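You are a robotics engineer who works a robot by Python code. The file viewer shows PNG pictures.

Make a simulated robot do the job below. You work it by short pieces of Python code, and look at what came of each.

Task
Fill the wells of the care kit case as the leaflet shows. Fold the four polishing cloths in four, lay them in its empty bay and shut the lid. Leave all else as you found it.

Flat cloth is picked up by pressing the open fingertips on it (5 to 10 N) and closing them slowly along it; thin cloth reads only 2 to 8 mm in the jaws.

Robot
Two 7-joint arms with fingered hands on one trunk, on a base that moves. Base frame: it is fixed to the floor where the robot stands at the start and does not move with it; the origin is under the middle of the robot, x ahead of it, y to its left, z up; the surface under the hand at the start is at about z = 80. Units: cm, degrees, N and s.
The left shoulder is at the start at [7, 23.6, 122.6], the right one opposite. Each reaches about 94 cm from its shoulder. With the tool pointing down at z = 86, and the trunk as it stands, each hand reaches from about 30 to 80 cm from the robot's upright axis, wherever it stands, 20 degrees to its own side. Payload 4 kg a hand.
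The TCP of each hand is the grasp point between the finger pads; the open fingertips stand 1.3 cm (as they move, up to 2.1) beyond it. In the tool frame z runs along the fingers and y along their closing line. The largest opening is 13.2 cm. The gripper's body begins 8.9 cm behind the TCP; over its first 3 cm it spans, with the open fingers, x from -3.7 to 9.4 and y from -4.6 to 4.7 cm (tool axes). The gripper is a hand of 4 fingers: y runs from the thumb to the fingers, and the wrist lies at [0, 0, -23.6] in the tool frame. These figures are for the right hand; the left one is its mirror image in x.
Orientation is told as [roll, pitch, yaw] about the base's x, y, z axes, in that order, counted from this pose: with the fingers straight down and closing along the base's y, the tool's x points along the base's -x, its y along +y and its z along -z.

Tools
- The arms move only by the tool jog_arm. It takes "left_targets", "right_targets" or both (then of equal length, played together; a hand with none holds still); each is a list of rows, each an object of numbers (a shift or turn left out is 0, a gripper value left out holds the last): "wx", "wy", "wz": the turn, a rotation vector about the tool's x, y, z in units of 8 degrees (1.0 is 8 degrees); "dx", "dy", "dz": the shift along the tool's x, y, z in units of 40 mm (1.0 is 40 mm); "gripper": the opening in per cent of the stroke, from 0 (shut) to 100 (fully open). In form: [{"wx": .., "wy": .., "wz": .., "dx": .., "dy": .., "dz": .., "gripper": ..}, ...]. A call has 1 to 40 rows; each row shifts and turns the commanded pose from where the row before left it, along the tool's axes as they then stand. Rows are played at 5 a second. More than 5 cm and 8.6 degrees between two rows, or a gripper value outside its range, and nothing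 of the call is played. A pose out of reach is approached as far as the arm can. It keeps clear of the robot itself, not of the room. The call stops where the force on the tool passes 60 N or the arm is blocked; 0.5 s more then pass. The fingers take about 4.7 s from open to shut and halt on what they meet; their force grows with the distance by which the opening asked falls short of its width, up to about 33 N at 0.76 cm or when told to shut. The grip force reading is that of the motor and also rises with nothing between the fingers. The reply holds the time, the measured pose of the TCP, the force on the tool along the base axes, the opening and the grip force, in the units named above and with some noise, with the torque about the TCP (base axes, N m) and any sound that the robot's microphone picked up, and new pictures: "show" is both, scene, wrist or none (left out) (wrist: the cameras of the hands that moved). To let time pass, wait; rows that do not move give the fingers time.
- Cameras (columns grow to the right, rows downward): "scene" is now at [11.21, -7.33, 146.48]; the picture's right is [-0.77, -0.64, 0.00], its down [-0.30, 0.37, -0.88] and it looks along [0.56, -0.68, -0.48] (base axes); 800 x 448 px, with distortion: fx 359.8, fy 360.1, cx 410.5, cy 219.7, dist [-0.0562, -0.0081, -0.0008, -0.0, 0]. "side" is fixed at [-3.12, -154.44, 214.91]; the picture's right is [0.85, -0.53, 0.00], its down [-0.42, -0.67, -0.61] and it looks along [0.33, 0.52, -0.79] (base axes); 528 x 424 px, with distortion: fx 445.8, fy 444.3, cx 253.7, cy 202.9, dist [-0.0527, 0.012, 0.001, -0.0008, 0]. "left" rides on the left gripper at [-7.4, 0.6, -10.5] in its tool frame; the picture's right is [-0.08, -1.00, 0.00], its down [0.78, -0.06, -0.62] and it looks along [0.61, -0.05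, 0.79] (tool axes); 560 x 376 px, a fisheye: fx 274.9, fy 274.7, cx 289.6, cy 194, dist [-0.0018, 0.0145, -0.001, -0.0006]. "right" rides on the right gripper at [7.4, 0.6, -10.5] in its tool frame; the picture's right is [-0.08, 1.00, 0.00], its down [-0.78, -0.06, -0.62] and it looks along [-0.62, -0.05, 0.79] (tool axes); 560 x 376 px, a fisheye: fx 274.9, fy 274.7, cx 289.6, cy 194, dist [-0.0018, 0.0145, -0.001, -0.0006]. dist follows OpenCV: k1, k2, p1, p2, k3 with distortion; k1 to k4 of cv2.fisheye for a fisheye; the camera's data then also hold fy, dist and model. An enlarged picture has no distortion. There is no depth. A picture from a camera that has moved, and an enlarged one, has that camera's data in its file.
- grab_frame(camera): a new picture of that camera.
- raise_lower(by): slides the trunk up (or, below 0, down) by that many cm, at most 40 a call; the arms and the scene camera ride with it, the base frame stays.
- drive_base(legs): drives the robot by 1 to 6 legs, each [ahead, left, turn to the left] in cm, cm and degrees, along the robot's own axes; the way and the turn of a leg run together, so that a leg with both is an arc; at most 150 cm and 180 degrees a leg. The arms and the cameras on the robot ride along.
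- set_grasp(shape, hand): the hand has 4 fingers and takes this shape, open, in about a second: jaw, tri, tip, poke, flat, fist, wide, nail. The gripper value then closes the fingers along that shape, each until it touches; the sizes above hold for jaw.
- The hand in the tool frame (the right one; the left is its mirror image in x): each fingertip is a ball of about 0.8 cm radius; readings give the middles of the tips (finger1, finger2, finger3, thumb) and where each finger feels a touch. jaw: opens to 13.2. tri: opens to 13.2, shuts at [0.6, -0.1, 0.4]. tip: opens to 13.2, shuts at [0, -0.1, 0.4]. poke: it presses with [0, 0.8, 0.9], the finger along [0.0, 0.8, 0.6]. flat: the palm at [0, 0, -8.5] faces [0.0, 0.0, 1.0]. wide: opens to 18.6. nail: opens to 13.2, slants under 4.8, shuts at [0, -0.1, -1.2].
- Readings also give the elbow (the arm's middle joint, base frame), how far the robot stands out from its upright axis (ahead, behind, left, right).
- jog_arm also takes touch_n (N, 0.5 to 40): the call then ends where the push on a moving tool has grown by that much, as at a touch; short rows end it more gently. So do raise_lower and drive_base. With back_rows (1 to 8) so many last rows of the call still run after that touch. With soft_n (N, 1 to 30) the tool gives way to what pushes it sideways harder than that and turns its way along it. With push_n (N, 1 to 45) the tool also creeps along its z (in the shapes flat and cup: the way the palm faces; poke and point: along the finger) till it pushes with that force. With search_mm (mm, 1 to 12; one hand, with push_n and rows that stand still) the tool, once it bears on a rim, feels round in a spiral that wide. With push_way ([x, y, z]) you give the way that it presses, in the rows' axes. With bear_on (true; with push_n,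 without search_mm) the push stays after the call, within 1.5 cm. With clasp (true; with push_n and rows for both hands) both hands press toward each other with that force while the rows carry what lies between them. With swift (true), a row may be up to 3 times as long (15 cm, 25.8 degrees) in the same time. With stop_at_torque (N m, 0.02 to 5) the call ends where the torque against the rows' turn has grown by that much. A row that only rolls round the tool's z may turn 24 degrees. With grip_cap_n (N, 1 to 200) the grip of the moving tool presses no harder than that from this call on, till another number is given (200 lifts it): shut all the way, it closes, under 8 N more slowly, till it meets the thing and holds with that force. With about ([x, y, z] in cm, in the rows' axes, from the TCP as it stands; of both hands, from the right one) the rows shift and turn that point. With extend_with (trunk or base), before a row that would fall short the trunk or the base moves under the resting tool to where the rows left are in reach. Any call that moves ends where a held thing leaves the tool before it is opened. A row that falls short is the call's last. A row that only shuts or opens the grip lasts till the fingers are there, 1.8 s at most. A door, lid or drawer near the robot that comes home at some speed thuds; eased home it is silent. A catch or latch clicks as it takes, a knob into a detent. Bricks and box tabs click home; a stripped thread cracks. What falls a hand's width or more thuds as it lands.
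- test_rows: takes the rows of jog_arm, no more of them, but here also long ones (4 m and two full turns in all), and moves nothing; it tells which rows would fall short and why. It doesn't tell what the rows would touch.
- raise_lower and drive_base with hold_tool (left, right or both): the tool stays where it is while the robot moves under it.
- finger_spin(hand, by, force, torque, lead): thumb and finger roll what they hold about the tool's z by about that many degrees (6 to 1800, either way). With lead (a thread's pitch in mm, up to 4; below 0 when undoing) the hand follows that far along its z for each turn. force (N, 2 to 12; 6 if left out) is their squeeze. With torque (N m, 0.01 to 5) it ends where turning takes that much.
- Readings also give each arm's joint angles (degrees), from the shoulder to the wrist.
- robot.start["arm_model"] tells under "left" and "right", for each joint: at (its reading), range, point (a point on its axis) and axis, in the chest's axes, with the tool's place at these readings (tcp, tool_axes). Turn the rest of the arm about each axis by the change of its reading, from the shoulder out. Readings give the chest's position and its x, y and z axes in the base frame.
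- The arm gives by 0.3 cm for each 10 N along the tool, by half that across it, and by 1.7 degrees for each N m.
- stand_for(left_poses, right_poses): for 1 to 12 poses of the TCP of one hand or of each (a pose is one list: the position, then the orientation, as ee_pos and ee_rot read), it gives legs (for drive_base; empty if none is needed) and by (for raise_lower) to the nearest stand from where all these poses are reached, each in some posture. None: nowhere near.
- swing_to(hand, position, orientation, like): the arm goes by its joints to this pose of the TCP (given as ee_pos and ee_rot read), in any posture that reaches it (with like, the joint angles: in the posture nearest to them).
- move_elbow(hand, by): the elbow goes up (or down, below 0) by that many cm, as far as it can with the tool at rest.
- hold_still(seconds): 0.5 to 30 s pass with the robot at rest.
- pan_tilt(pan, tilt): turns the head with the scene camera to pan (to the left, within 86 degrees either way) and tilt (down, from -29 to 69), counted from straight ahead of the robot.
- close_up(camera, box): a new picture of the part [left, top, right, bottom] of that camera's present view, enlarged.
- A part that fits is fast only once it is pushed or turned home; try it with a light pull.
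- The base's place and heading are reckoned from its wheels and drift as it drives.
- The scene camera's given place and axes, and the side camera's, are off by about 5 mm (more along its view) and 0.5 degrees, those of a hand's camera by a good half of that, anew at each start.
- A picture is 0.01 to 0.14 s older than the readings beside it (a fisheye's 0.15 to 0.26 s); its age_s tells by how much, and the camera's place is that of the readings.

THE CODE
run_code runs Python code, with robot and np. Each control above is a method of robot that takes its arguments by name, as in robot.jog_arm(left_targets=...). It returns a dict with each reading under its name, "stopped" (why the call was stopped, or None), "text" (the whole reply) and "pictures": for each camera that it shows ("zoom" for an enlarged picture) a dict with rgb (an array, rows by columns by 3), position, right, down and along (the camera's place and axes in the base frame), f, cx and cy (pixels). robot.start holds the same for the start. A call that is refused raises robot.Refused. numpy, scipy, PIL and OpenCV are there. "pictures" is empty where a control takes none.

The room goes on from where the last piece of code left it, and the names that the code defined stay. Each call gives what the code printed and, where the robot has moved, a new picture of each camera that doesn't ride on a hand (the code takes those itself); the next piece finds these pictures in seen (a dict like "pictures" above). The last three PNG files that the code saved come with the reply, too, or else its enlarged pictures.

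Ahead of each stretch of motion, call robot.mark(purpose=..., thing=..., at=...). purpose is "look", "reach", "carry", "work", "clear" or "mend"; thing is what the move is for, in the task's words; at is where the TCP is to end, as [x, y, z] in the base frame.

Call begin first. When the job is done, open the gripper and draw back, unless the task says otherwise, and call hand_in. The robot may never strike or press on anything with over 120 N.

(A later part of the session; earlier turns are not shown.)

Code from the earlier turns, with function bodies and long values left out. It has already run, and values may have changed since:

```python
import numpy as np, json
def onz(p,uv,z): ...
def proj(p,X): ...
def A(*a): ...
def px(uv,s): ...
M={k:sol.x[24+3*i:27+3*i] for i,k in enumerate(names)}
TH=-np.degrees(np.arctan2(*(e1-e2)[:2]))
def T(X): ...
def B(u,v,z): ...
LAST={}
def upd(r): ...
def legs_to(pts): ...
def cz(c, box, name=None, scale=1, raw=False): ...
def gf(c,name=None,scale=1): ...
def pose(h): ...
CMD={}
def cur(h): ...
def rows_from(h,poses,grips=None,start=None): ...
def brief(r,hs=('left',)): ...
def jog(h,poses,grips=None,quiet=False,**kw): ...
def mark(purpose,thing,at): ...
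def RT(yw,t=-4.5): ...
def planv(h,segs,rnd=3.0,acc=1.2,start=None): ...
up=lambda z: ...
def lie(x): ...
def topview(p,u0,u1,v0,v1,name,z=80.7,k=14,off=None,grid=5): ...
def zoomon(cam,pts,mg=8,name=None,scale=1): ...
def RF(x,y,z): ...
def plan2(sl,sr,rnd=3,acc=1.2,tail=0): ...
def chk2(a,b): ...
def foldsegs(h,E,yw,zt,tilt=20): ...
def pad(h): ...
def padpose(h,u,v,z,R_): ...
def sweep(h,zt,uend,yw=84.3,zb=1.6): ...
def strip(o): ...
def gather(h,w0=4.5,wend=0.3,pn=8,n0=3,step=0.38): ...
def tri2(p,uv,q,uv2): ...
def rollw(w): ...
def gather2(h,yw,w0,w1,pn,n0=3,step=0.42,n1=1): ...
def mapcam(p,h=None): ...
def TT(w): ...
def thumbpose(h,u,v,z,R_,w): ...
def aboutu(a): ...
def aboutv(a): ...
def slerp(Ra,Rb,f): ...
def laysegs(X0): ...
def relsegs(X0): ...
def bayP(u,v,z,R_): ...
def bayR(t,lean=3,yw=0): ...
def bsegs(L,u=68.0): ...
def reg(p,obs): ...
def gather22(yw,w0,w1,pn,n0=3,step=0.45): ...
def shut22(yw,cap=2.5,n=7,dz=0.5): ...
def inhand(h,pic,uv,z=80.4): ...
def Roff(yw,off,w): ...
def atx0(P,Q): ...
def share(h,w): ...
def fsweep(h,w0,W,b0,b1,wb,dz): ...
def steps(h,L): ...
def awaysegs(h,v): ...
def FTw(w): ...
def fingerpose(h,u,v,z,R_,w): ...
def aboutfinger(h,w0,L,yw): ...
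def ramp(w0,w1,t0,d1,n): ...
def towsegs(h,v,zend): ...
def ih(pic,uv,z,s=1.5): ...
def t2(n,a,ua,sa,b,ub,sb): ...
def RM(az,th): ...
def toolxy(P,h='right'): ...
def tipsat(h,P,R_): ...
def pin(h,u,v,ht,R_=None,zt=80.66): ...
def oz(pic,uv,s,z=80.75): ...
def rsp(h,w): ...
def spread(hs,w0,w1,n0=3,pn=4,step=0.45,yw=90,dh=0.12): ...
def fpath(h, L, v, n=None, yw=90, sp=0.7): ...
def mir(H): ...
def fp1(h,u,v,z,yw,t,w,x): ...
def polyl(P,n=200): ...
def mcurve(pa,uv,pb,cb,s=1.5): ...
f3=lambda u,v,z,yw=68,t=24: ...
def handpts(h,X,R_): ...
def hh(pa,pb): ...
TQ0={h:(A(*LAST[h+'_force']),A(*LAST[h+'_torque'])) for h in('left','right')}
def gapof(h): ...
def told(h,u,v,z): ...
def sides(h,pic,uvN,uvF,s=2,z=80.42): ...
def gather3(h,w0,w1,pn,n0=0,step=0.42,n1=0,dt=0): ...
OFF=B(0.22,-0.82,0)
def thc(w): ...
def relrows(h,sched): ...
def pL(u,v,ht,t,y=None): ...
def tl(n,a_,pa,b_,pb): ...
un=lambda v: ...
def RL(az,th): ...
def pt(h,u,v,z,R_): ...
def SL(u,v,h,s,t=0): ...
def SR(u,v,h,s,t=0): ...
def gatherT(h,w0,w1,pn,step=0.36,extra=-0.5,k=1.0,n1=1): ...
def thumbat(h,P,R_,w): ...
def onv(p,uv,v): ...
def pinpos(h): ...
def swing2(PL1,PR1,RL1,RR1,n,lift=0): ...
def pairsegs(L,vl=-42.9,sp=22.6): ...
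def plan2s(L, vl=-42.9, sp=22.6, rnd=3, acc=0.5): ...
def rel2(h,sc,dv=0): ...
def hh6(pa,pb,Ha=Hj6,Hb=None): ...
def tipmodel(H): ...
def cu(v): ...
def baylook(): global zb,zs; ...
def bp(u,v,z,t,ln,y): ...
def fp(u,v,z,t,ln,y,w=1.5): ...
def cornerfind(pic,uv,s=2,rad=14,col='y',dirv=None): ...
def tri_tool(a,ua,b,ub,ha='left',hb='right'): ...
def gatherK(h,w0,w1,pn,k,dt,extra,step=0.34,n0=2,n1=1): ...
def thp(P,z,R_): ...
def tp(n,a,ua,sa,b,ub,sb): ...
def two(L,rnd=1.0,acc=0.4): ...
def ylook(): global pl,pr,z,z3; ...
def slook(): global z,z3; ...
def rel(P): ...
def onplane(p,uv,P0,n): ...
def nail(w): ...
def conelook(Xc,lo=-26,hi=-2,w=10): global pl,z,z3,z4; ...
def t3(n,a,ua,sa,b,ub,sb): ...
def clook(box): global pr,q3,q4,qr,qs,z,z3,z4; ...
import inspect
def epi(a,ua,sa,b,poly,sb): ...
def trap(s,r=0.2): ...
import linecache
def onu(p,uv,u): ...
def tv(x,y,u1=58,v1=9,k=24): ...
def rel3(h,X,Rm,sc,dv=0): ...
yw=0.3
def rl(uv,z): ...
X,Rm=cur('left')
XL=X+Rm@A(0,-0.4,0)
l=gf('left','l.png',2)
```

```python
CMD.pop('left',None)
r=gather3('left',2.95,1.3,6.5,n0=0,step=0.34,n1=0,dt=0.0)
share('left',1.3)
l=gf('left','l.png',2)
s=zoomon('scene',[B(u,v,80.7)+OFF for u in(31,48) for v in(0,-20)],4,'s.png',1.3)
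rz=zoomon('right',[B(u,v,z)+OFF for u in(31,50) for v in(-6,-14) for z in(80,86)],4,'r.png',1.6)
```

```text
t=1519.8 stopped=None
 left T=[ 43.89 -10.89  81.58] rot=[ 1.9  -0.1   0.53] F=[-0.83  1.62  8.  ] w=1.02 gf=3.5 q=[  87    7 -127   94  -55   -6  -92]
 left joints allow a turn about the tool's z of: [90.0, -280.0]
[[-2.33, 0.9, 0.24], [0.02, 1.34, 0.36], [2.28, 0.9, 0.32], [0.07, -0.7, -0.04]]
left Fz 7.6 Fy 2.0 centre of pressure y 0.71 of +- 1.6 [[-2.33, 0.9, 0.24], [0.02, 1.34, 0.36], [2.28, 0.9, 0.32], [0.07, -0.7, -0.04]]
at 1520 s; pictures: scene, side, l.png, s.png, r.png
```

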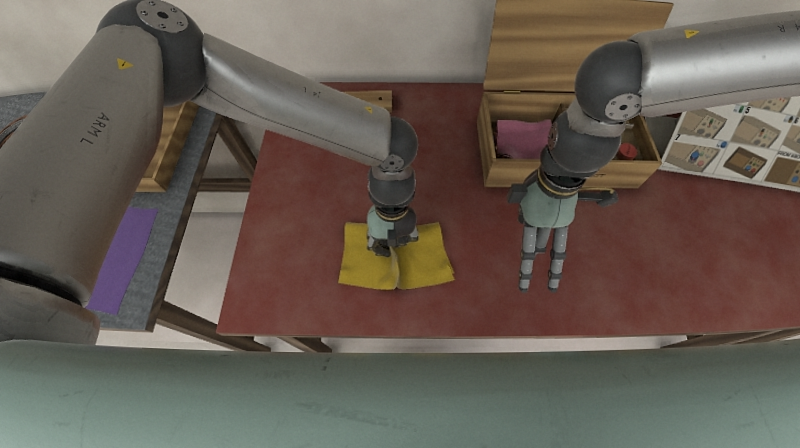

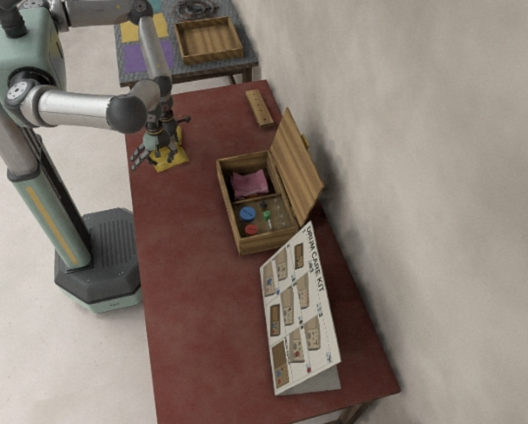

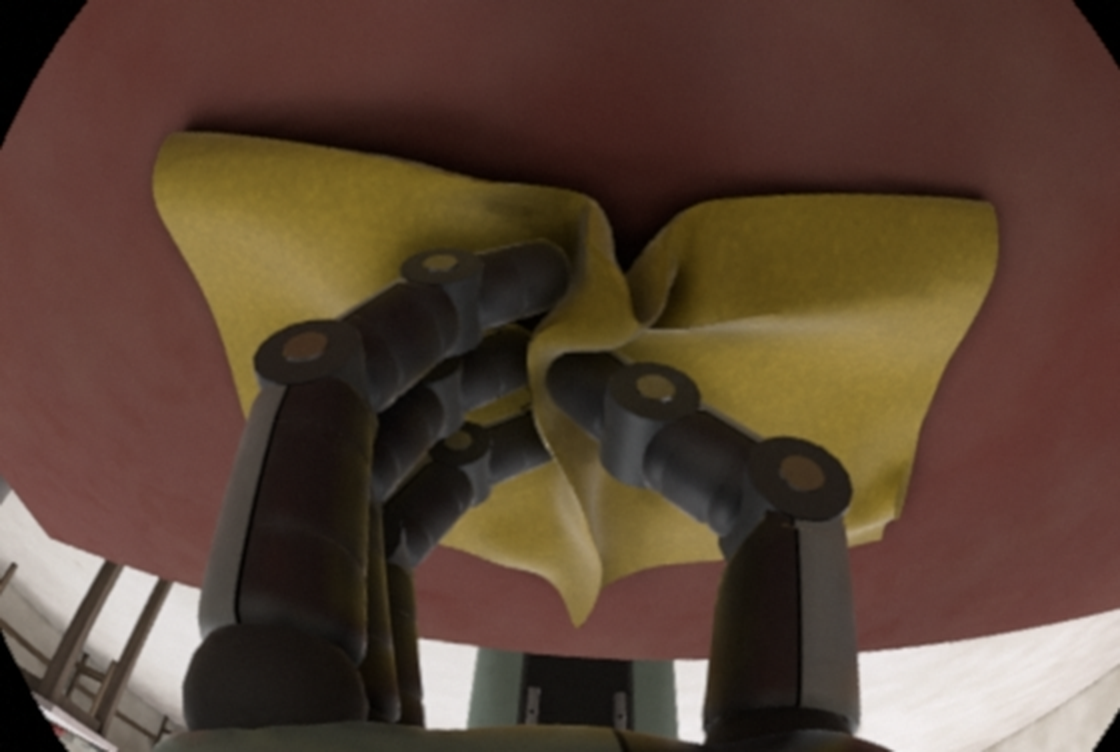

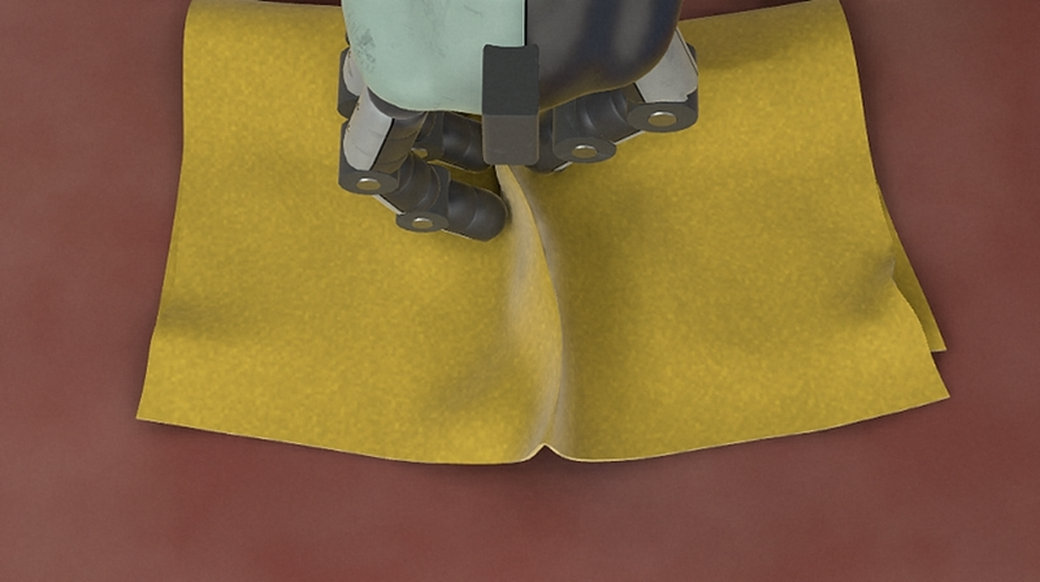

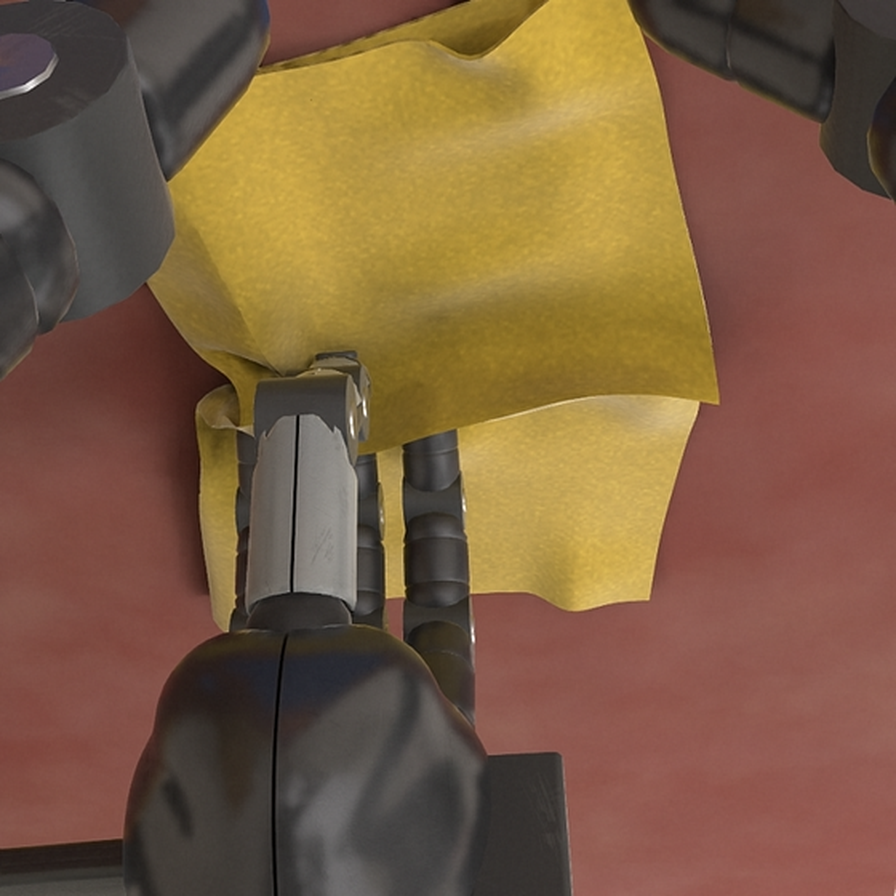

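```python
lz=cz('left',[220,85,380,245],'l.png',2)
X,Rm=pose('left')
for nm,uv,z in [('L fold',(154,175),81.0),('L 2',(205,290),80.55),('L3',(232,370),80.55),('R fold',(998,230),80.9),('R2',(950,355),80.55),('R3',(920,435),80.55),('R bot corner',(902,518),80.5),('R top corner',(881,539),80.55),('near crest',(578,627),82.2)]: print(nm,rl(uv,z))
s=zoomon('scene',[B(u,v,80.7)+OFF for u in(30,52) for v in(7,-27)],8)
topview(s,30,52,-27,7,'a.png',k=26)
print(gapof('left'),LAST['left_finger_force'],[ (k,LAST[k]) for k in LAST if 'touch' in k and 'left' in k])
```

```text
L fold [-4.75 10.74  0.94]
L 2 [-1.15 10.3   1.37]
L3 [ 1.64 10.21  1.37]
R fold [ -5.13 -10.31   0.35]
R2 [ -1.11 -10.88   0.67]
R3 [  1.96 -11.37   0.65]
R bot corner [  6.16 -12.98   0.64]
R top corner [  7.38 -12.63   0.6 ]
near crest [11.37 -1.16 -0.68]
0.48 3.5 [('left_touch', [None, None, None, [0.11, -4.33, 1.36]])]
at 1520 s; pictures: l.png, a.png
```

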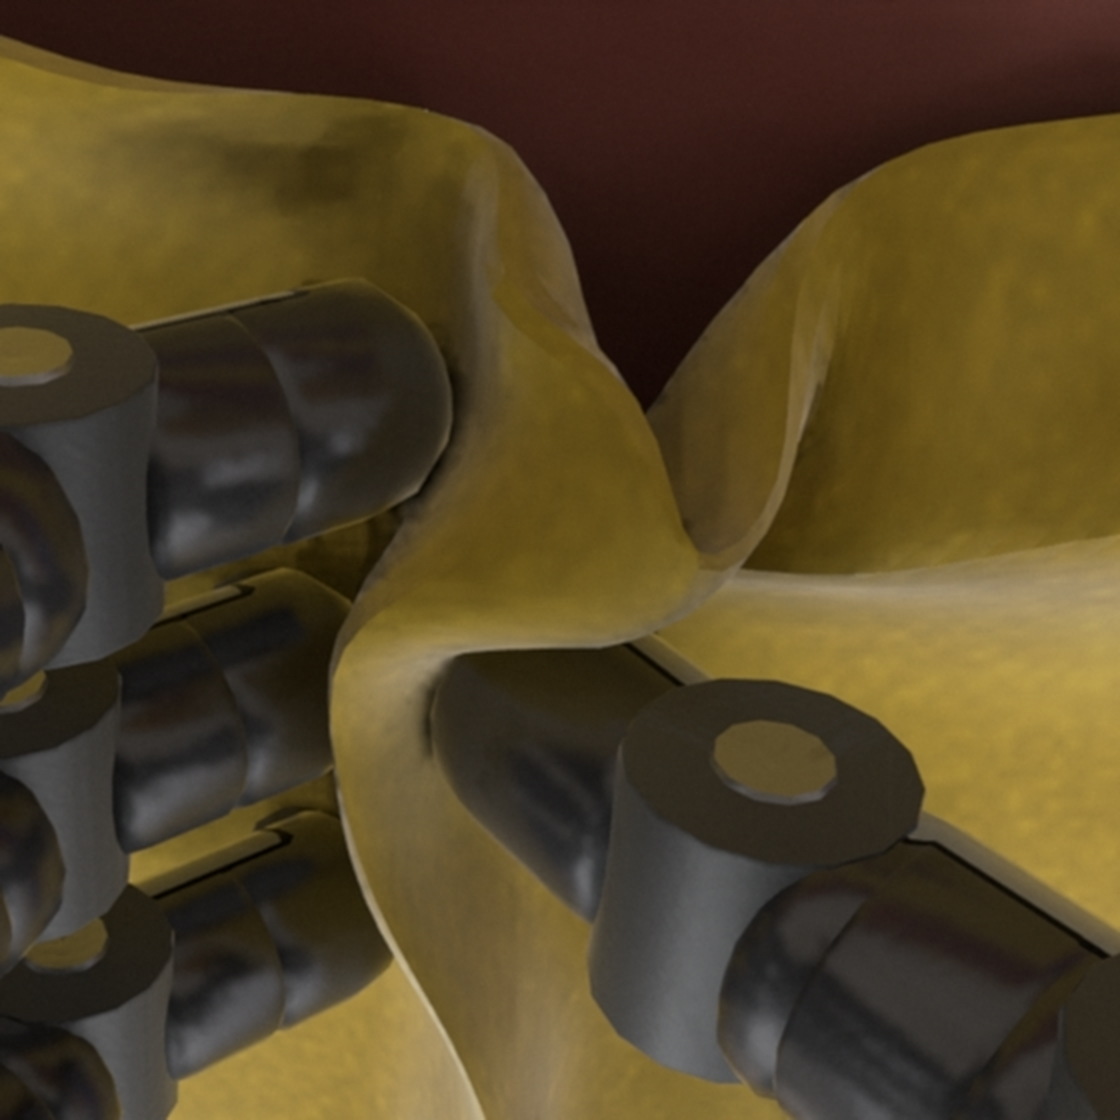

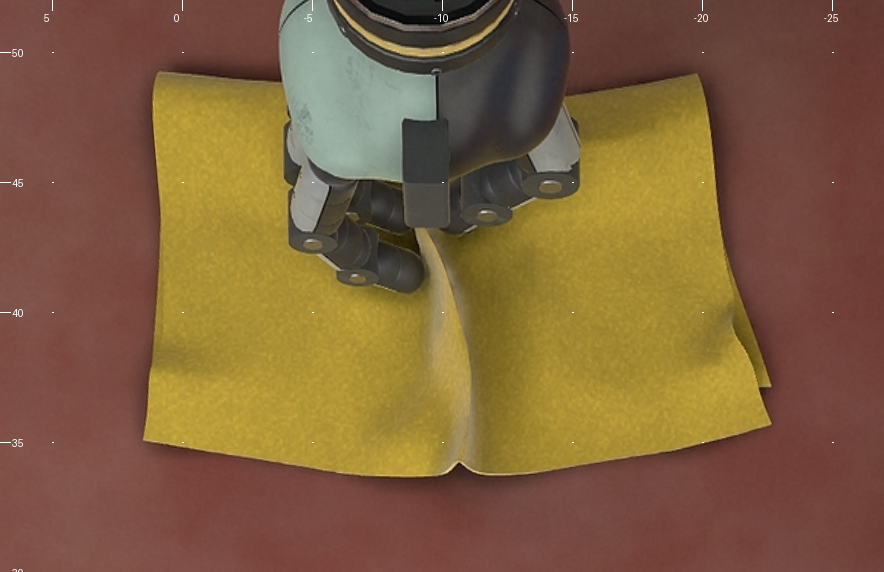

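```python
X,Rm=pose('left');CMD.pop('left',None)
hs=[0,0,0.05,0.15,0.3,0.5,0.8]
r=jog('left',[(X+up(a_),Rm) for a_ in hs],[0]+[None]*(len(hs)-1),grip_cap_n=5)
print(gapof('left'),LAST['left_fingertips'])
if gapof('left')>=0.25:
    X,Rm=cur('left');hs=[0.3,0.8,1.4,2.1,2.9,3.6,4.2,4.5]
    r=jog('left',[(X+up(a_),Rm) for a_ in hs])
    print(gapof('left'),LAST['left_fingertips'])
l=gf('left','l.png',2)
s=zoomon('scene',[B(u,v,z)+OFF for u in(31,50) for v in(2,-22) for z in (80,88)],4,'s.png',1.3)
rz=zoomon('right',[B(u,v,z)+OFF for u in(31,50) for v in(-6,-18) for z in(80,90)],4,'r.png',1.6)
```

```text
t=1522.1 stopped=None
 left T=[ 43.89 -10.91  82.09] rot=[1.8  0.   0.53] F=[-0.94  0.33  0.6 ] w=0.67 gf=4.9 q=[  88    7 -126   95  -55   -6  -92]
 left joints allow a turn about the tool's z of: [90.0, -280.0]
0.53 [[-2.28, 0.92, 0.43], [0.05, 1.12, 0.55], [2.32, 0.88, 0.39], [-0.03, -0.98, 0.21]]
t=1524.0 stopped=None
 left T=[ 43.82 -10.85  86.6 ] rot=[1.8  0.   0.53] F=[-0.88  0.14 -0.1 ] w=0.67 gf=5.8 q=[  92    9 -123  100  -59   -3  -89]
 left joints allow a turn about the tool's z of: [90.0, -270.0]
0.53 [[-2.28, 0.92, 0.43], [0.05, 1.12, 0.55], [2.32, 0.88, 0.39], [-0.03, -0.98, 0.21]]
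at 1524 s; pictures: scene, side, l.png, s.png, r.png
```

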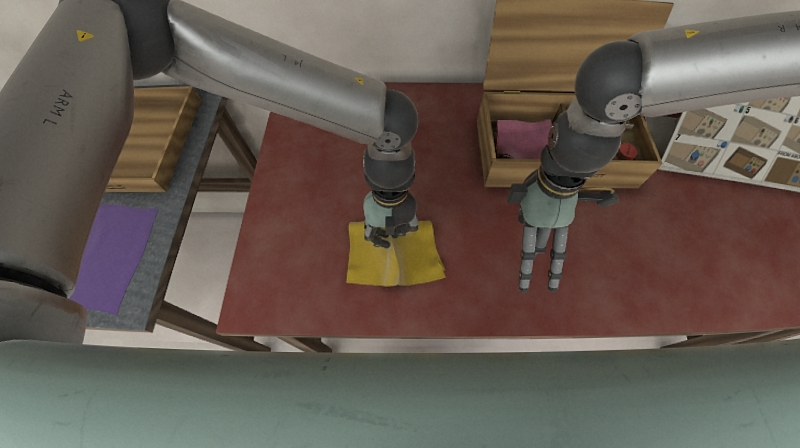

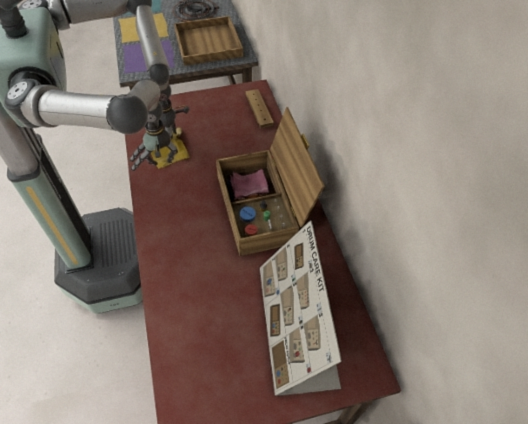

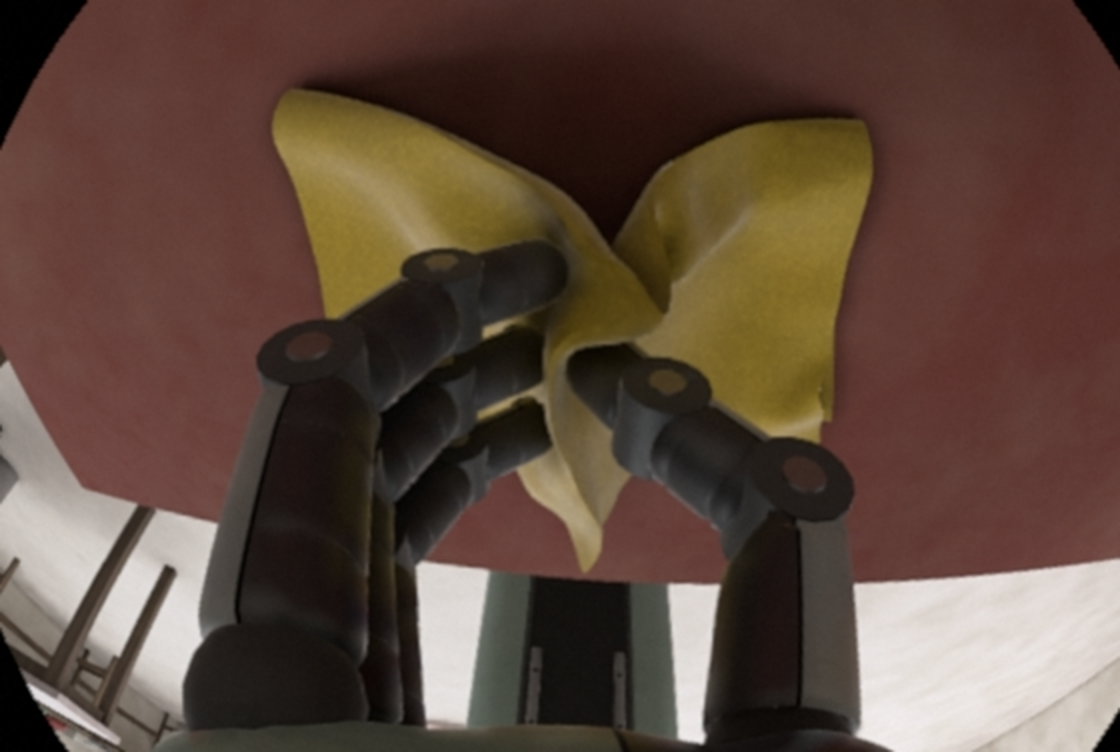

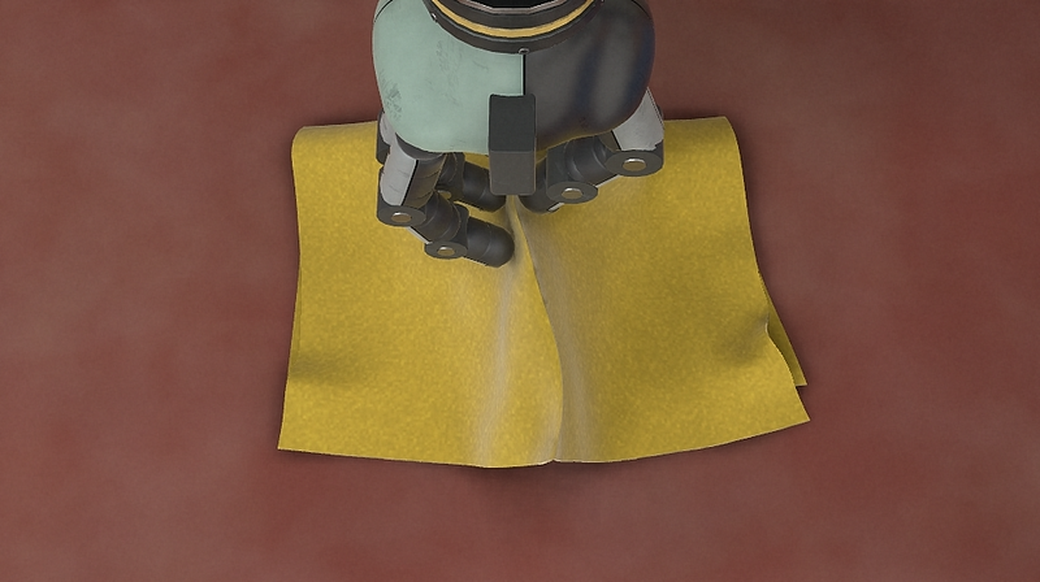

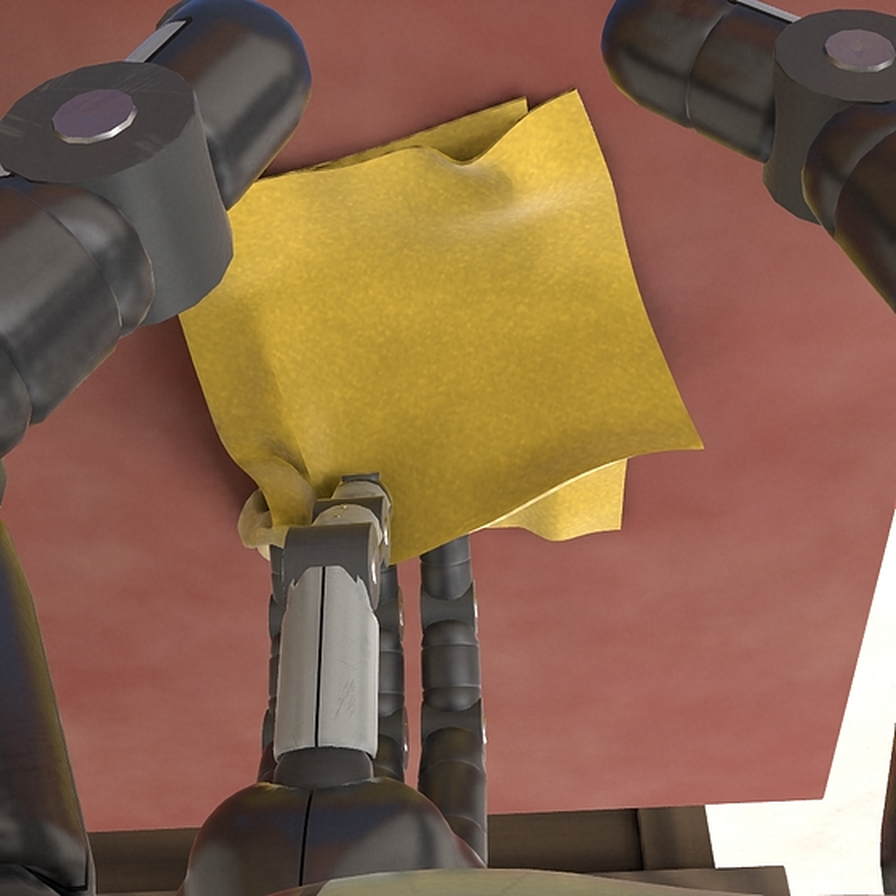

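```python
X,Rm=cur('left');Xn=X+up(11.7)
mark('work','yellow polishing cloth',Xn)
ps=planv('left',[(Xn,RT(yw,0),0.9)],acc=0.3)
r=jog('left',ps)
print(gapof('left'),LAST['left_fingertips'])
l=gf('left','l.png',2)
s=zoomon('scene',[B(u,v,z)+OFF for u in(31,50) for v in(0,-20) for z in (80,100)],4,'s.png',1.3)
rz=zoomon('right',[B(u,v,z)+OFF for u in(31,52) for v in(-6,-14) for z in(82,100)],4,'r.png',1.6)
```

```text
t=1527.5 stopped=None
 left T=[ 43.85 -10.93  98.38] rot=[ 0.2   0.   -0.07] F=[-1.01  0.2   0.2 ] w=0.67 gf=5.2 q=[ 105   14 -115  111  -65    6  -85]
 left joints allow a turn about the tool's z of: [90.0, -260.0]
0.53 [[-2.28, 0.92, 0.43], [0.05, 1.12, 0.55], [2.32, 0.88, 0.39], [-0.03, -0.98, 0.21]]
at 1529 s; pictures: scene, side, l.png, s.png, r.png
```

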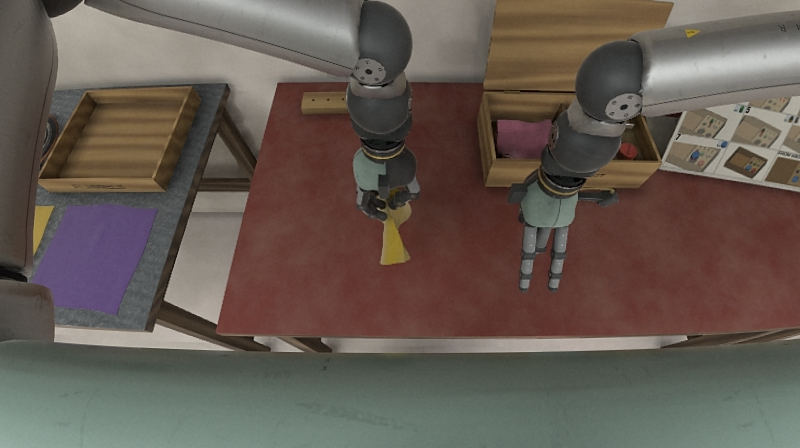

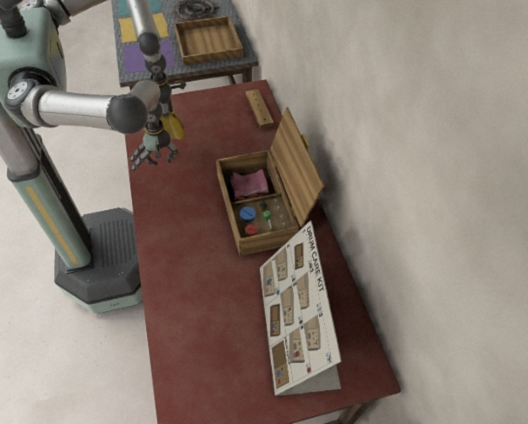

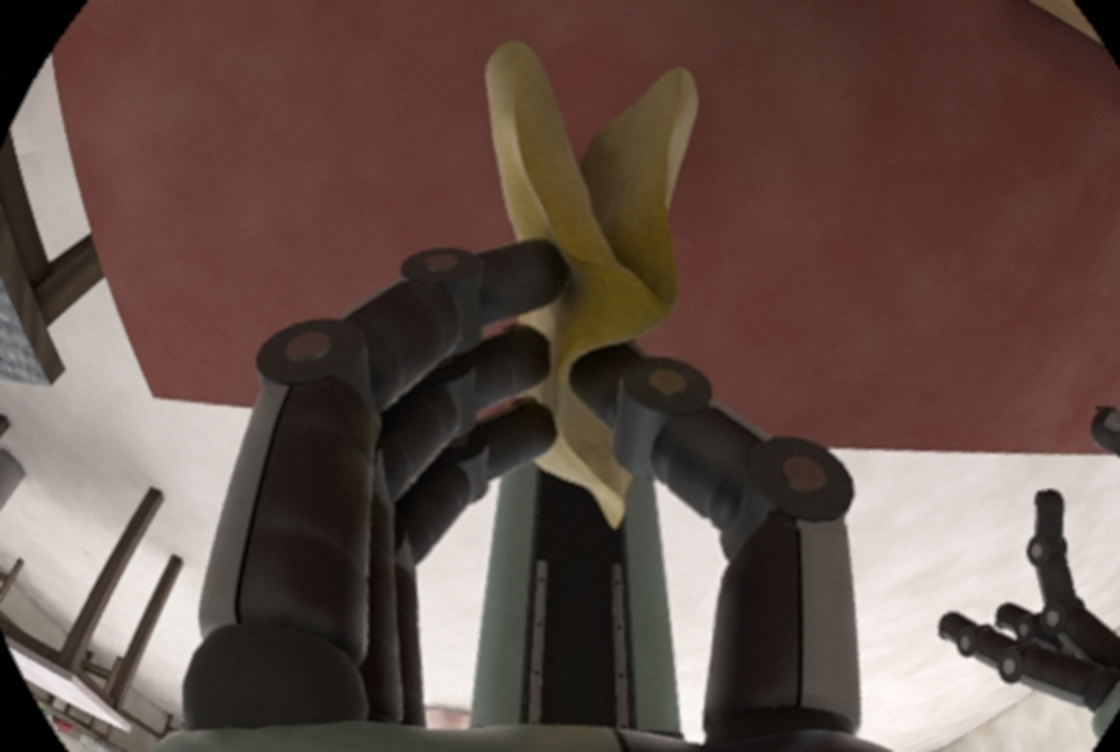

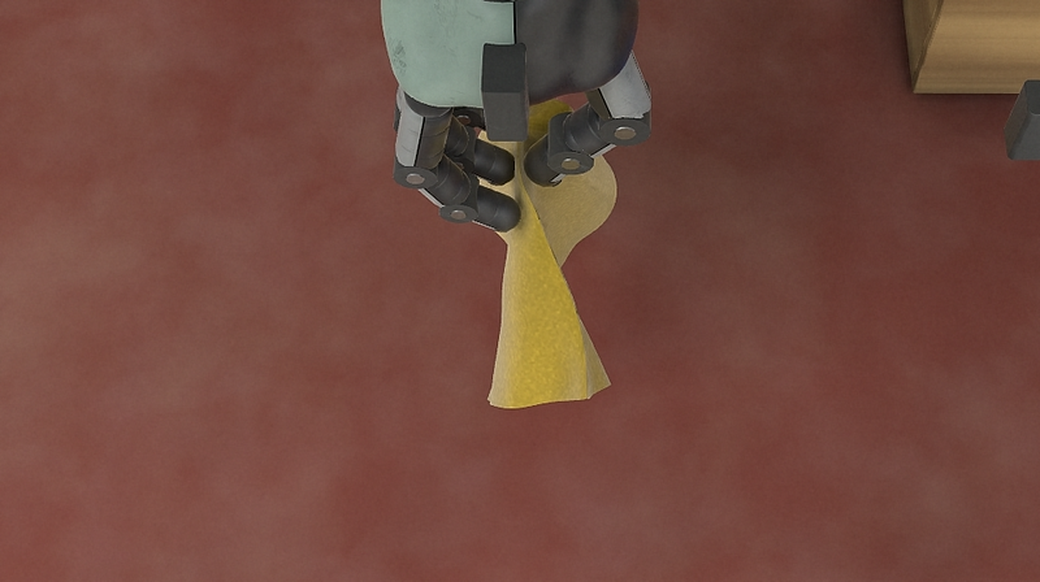

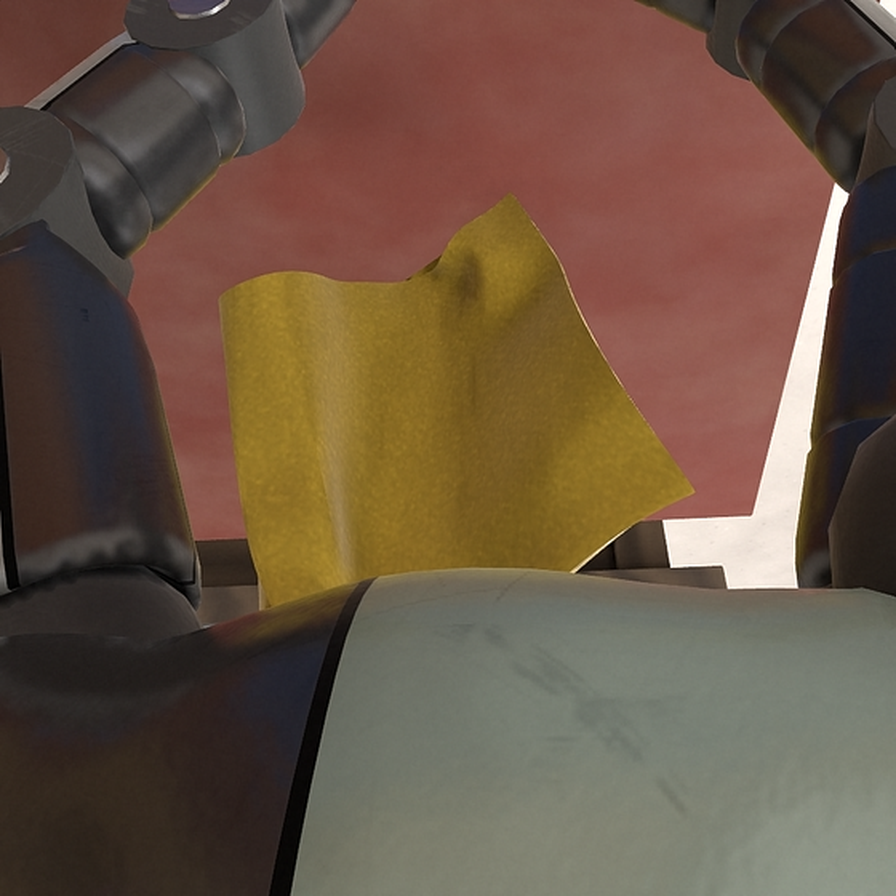

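```python
X,Rm=pose('left')
Z=mapcam(rz,'right');S=mapcam(s);L=mapcam(l,'left');P=pinpos('left');print('pin',T(P))
for nm,a_,ua,sa,b_,ub,sb in [('near top corner',Z,(694,491),1.6,S,(589,399),1.3),('near bottom R',Z,(513,194),1.6,S,(610,384),1.3),('far bottom R',Z,(220,298),1.6,L,(688,72),2),('near top corner L',Z,(694,491),1.6,L,(618,528),2)]:
    q=t3(nm,a_,ua,sa,b_,ub,sb);print('   rel',q-T(P))
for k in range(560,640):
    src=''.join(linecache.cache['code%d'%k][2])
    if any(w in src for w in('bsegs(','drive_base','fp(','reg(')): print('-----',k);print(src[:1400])
```

```text
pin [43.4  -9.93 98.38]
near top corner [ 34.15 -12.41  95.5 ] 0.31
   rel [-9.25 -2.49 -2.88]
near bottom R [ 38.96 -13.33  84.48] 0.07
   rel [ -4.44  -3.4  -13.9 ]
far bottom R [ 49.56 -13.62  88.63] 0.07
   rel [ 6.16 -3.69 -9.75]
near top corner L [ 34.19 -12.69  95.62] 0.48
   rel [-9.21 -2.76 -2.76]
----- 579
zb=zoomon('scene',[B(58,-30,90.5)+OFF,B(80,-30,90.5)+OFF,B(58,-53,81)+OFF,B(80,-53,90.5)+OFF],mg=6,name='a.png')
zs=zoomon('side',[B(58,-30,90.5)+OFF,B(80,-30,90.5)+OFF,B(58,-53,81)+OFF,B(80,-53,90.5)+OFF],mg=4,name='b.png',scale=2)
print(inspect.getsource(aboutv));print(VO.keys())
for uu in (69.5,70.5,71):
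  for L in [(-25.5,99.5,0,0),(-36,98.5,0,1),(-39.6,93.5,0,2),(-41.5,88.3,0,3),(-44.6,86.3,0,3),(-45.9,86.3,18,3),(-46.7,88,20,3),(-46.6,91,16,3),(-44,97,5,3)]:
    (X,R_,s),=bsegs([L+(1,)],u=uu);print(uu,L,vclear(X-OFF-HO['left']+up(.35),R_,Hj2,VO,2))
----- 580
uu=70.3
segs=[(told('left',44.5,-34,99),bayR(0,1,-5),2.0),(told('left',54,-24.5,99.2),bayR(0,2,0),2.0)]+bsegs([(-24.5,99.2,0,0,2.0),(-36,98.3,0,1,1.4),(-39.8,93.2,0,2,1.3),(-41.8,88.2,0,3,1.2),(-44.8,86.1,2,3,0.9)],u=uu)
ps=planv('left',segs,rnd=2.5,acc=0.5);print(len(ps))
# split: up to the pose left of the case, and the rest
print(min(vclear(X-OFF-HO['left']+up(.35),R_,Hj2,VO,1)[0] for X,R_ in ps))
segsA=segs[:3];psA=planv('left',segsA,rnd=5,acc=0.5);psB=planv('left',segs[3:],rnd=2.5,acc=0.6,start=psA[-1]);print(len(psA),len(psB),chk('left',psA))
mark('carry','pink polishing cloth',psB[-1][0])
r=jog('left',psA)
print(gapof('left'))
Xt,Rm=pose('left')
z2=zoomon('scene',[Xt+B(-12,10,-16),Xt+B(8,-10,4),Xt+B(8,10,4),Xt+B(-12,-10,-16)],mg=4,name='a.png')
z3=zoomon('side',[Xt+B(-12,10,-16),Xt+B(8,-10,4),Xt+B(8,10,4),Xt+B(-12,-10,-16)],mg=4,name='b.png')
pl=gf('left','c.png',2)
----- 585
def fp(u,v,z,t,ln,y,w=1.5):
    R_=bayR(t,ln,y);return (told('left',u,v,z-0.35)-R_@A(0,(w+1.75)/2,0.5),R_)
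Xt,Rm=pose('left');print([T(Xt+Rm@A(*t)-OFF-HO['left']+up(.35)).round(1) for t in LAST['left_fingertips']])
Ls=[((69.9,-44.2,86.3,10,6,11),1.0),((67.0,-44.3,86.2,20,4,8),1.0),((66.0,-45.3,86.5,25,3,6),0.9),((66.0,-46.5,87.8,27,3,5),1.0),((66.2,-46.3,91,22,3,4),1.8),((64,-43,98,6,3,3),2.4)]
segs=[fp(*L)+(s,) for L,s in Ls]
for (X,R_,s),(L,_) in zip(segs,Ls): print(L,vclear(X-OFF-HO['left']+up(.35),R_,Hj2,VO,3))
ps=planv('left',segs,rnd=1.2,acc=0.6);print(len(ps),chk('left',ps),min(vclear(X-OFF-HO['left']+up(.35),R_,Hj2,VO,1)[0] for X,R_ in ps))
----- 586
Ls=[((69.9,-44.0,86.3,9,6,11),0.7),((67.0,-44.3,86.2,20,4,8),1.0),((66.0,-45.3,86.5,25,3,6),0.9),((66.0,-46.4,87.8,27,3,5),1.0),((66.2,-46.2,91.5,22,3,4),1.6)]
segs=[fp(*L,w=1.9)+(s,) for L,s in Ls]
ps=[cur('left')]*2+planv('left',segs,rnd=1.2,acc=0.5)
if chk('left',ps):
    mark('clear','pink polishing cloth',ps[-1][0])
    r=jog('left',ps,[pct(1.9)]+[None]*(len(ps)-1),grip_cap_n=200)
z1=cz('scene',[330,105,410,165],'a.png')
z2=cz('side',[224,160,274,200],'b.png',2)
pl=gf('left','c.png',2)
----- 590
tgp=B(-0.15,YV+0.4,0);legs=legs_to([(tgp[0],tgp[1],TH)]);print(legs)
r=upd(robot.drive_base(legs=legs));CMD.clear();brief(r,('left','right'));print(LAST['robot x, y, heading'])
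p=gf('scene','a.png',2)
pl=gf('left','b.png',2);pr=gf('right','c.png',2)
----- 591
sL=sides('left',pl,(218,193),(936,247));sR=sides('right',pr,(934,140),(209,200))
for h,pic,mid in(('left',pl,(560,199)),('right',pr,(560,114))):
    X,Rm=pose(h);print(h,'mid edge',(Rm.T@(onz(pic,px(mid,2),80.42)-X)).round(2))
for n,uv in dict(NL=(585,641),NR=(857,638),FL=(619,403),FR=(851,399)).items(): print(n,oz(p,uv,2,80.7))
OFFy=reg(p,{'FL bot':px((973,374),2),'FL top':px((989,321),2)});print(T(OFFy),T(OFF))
at 1529 s; pictures: none, as the robot has not moved
```

```python
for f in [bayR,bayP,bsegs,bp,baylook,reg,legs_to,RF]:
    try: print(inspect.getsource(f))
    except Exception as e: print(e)
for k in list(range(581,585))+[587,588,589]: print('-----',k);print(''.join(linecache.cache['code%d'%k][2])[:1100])
print(T(OFF),LAST['robot x, y, heading'])
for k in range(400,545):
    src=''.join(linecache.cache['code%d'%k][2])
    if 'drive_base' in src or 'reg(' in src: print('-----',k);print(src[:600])
```

```text
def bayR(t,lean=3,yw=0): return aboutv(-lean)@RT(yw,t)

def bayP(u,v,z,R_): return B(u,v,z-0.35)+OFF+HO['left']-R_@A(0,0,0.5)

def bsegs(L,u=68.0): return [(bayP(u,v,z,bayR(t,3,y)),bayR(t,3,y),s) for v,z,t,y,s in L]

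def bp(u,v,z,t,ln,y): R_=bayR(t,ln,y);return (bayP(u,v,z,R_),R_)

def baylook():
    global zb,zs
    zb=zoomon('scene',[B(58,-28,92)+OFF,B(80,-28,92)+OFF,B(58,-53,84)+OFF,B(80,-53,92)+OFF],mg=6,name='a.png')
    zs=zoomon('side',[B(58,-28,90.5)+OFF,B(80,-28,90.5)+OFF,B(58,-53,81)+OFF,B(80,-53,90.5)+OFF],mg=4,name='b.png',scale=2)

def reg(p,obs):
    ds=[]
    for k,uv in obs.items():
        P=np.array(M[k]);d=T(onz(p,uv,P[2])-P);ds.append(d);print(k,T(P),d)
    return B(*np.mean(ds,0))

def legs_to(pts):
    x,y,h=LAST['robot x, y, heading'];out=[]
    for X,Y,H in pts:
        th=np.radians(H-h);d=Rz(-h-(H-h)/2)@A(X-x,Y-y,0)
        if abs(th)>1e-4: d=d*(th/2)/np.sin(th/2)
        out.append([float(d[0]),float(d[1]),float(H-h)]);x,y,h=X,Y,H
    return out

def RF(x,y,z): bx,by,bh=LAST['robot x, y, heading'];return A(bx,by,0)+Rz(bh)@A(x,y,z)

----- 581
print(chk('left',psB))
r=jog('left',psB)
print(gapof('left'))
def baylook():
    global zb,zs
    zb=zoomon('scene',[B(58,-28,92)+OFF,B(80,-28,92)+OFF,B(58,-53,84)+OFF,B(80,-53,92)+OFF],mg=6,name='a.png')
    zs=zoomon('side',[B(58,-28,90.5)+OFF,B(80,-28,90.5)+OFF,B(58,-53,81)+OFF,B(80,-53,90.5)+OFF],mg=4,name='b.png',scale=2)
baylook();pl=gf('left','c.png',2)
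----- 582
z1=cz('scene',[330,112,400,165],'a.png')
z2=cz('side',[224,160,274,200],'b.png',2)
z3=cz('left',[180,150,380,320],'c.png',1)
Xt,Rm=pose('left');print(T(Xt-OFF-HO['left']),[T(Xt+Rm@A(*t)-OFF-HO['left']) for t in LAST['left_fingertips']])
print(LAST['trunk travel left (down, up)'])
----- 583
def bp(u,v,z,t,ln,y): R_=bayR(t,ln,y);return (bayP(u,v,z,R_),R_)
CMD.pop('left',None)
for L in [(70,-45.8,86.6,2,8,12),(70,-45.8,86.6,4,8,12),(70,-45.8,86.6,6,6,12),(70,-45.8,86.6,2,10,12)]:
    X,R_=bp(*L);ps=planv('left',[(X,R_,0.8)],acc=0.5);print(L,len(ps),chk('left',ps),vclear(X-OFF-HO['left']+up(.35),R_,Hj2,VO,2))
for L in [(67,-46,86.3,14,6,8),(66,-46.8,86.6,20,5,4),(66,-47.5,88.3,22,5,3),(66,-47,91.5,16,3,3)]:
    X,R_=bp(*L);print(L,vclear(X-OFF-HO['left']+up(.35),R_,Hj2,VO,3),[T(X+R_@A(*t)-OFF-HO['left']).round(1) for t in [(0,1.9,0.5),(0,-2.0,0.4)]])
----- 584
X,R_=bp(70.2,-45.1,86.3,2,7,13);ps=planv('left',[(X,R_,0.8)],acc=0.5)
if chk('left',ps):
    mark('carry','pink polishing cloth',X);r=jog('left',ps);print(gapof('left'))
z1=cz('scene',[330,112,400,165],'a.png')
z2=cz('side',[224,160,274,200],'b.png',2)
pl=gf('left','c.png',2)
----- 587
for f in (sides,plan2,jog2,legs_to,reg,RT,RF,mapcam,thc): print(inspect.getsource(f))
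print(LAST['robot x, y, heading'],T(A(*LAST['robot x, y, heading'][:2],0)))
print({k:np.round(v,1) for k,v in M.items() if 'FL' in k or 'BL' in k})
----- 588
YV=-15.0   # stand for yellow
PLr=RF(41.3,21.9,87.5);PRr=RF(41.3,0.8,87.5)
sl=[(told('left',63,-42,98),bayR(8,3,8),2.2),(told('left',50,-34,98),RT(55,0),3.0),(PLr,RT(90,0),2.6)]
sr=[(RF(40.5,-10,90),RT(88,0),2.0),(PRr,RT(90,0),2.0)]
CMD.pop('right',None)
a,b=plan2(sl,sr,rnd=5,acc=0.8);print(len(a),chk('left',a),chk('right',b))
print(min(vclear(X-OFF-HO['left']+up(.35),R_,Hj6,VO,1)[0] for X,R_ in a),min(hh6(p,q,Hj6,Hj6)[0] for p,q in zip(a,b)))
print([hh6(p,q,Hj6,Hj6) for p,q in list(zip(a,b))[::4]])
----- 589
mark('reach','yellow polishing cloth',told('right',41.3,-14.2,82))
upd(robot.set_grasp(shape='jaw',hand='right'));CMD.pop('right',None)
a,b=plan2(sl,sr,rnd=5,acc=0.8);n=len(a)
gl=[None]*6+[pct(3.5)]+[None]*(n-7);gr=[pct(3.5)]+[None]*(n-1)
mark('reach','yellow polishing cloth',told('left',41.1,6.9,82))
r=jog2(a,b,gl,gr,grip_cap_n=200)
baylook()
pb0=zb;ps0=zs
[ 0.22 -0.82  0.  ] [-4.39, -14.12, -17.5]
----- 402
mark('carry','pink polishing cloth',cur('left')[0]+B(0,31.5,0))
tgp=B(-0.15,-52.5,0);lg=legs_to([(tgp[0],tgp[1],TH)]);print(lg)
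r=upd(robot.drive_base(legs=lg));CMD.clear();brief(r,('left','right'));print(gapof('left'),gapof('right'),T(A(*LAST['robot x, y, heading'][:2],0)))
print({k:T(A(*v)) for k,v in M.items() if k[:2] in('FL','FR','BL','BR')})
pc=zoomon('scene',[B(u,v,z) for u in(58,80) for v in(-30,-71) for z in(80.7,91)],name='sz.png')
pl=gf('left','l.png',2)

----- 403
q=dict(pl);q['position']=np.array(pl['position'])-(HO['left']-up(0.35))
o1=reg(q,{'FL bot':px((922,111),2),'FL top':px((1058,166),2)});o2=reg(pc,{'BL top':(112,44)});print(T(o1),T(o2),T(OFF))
at 1529 s; pictures: none, as the robot has not moved
```

```python
X,Rm=cur('left');sh=B(0,37.9,0)
p1=[(X+sh*f,Rm) for f in np.linspace(0,1,9)[1:]]
segs=bsegs([(-24.5,99.7,0,0,2.0),(-36,98.8,0,1,1.4),(-39.8,94,0,2,1.3),(-41.8,89.4,0,3,1.2)],u=70.3)+[(*bp(70.2,-45.1,87.6,2,7,13),0.8)]
p2=[(a_+sh,b_) for a_,b_,c_ in segs]
r=robot.test_rows(left_targets=rows_from('left',p1+p2));print(r['text'][:600])
print(LAST['robot x, y, heading'],T(A(*LAST['robot x, y, heading'][:2],0)));print({k:LAST[k] for k in LAST if 'stands' in k or 'elbow' in k or 'trunk' in k})
```

```text
every row is in reach
left fingertips at the last pose, as now bent (base frame): [[67.2, -28.5, 87.3], [64.9, -28.1, 86.9], [62.6, -28.1, 86.8], [64.7, -30.1, 87.4]]
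[-4.39, -14.12, -17.5] [  0.09 -14.79   0.  ]
{'left_elbow': [43.1, 1.76, 141.19], 'right_elbow': [14.7, -66.29, 141.09], 'trunk travel left (down, up)': [-81.6, 12.4], 'stands out': [54.0, 29.0, 36.0, 52.0]}
at 1529 s; pictures: scene, side
```

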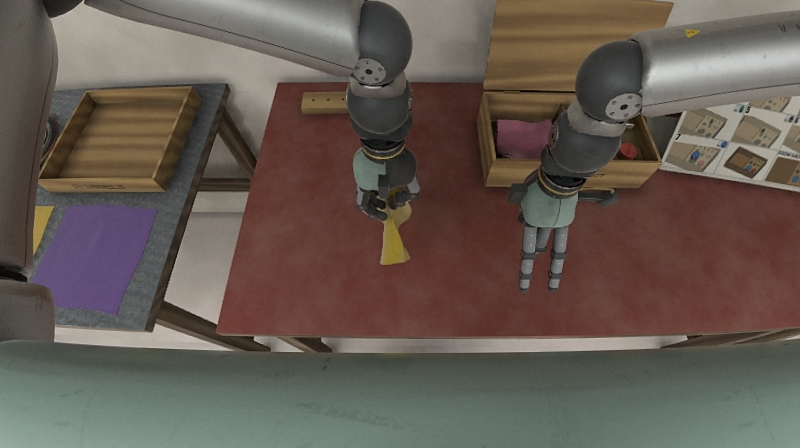

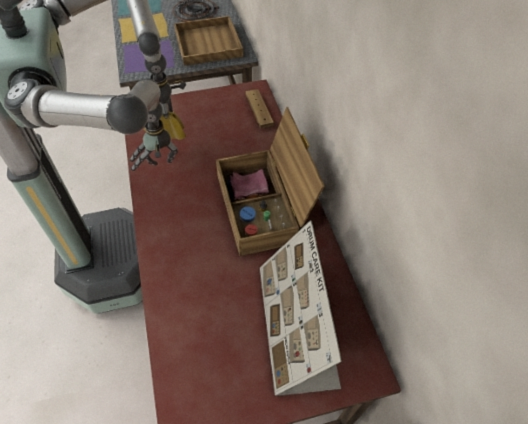

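```python
tgp=B(-0.15,-52.5,0);legs=legs_to([(tgp[0],tgp[1],TH)]);print(legs)
mark('carry','yellow polishing cloth',told('left',70.2,-45.1,87.6))
r=upd(robot.drive_base(legs=legs,hold_tool='left'));CMD.clear();brief(r,('left','right'));print(r['text'][:300]);print(gapof('left'),T(A(*LAST['robot x, y, heading'][:2],0)),LAST['robot x, y, heading'])
pc=zoomon('scene',[B(u,v,z)+OFF for u in(58,80) for v in(-30,-71) for z in(80.7,91)],name='sz.png',scale=1.5)
print({k:T(A(*v)) for k,v in M.items() if k[:2] in('FL','FR','BL','BR')})
print({k:((proj(pc,(np.array(v)+OFF)[None])[0]+0.5)*1.5-0.5).round(0) for k,v in M.items() if k[:2] in('FL','FR','BL','BR')})
```

```text
[[-0.2856355054916683, -37.71329867730582, -0.13026041942643474]]
t=1537.0 stopped=None
 left T=[ 43.94 -12.03  98.3 ] rot=[ 0.2   0.   -0.27] F=[-1.14 -0.05  0.4 ] w=0.67 gf=4.8 q=[ 120   68 -136  112  -70    3 -140]
 right T=[ 38.54 -73.22  97.03] rot=[ 0.2   0.3  89.63] F=[ 0.89  0.18 -0.3 ] w=3.36 gf=0.0 q=[ 109   40 -126  129  -64   -2   -6]
clock: 1537.0
left_ee_pos: [38.23, -24.77, 98.3]
left_ee_rot: [0.2, 0.0, -17.9]
left_force: [-1.1, 0.3, 0.4]
left_torque: [-0.02, -0.19, 0.0]
left_width: 0.67
left_finger_force: 4.8
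left_shape: jaw
left_fingertips: [[-2.28, 0.92, 0.43], [0.05, 1.12, 0.55], [2.32, 0.88, 0.39], [-0.03, -0.98, 0.21]]
l
0.53 [ -0.36 -52.89   0.  ] [-16.36, -50.3, -18.0]
{'FL top': array([ 58.94, -31.48,  90.49]), 'FR top': array([ 58.81, -69.32,  90.33]), 'BL top': array([ 79.63, -31.46,  90.54]), 'BR top': array([ 79.61, -69.31,  90.49]), 'FR bot': array([ 58.8 , -69.2 ,  80.68]), 'FL bot': array([ 58.8 , -31.49,  80.66])}
{'FL top': array([ 97., 463.]), 'FR top': array([1098.,  461.]), 'BL top': array([155.,  71.]), 'BR top': array([1045.,   66.]), 'FR bot': array([1052.,  603.]), 'FL bot': array([154., 610.])}
at 1537 s; pictures: scene, side, sz.png
```

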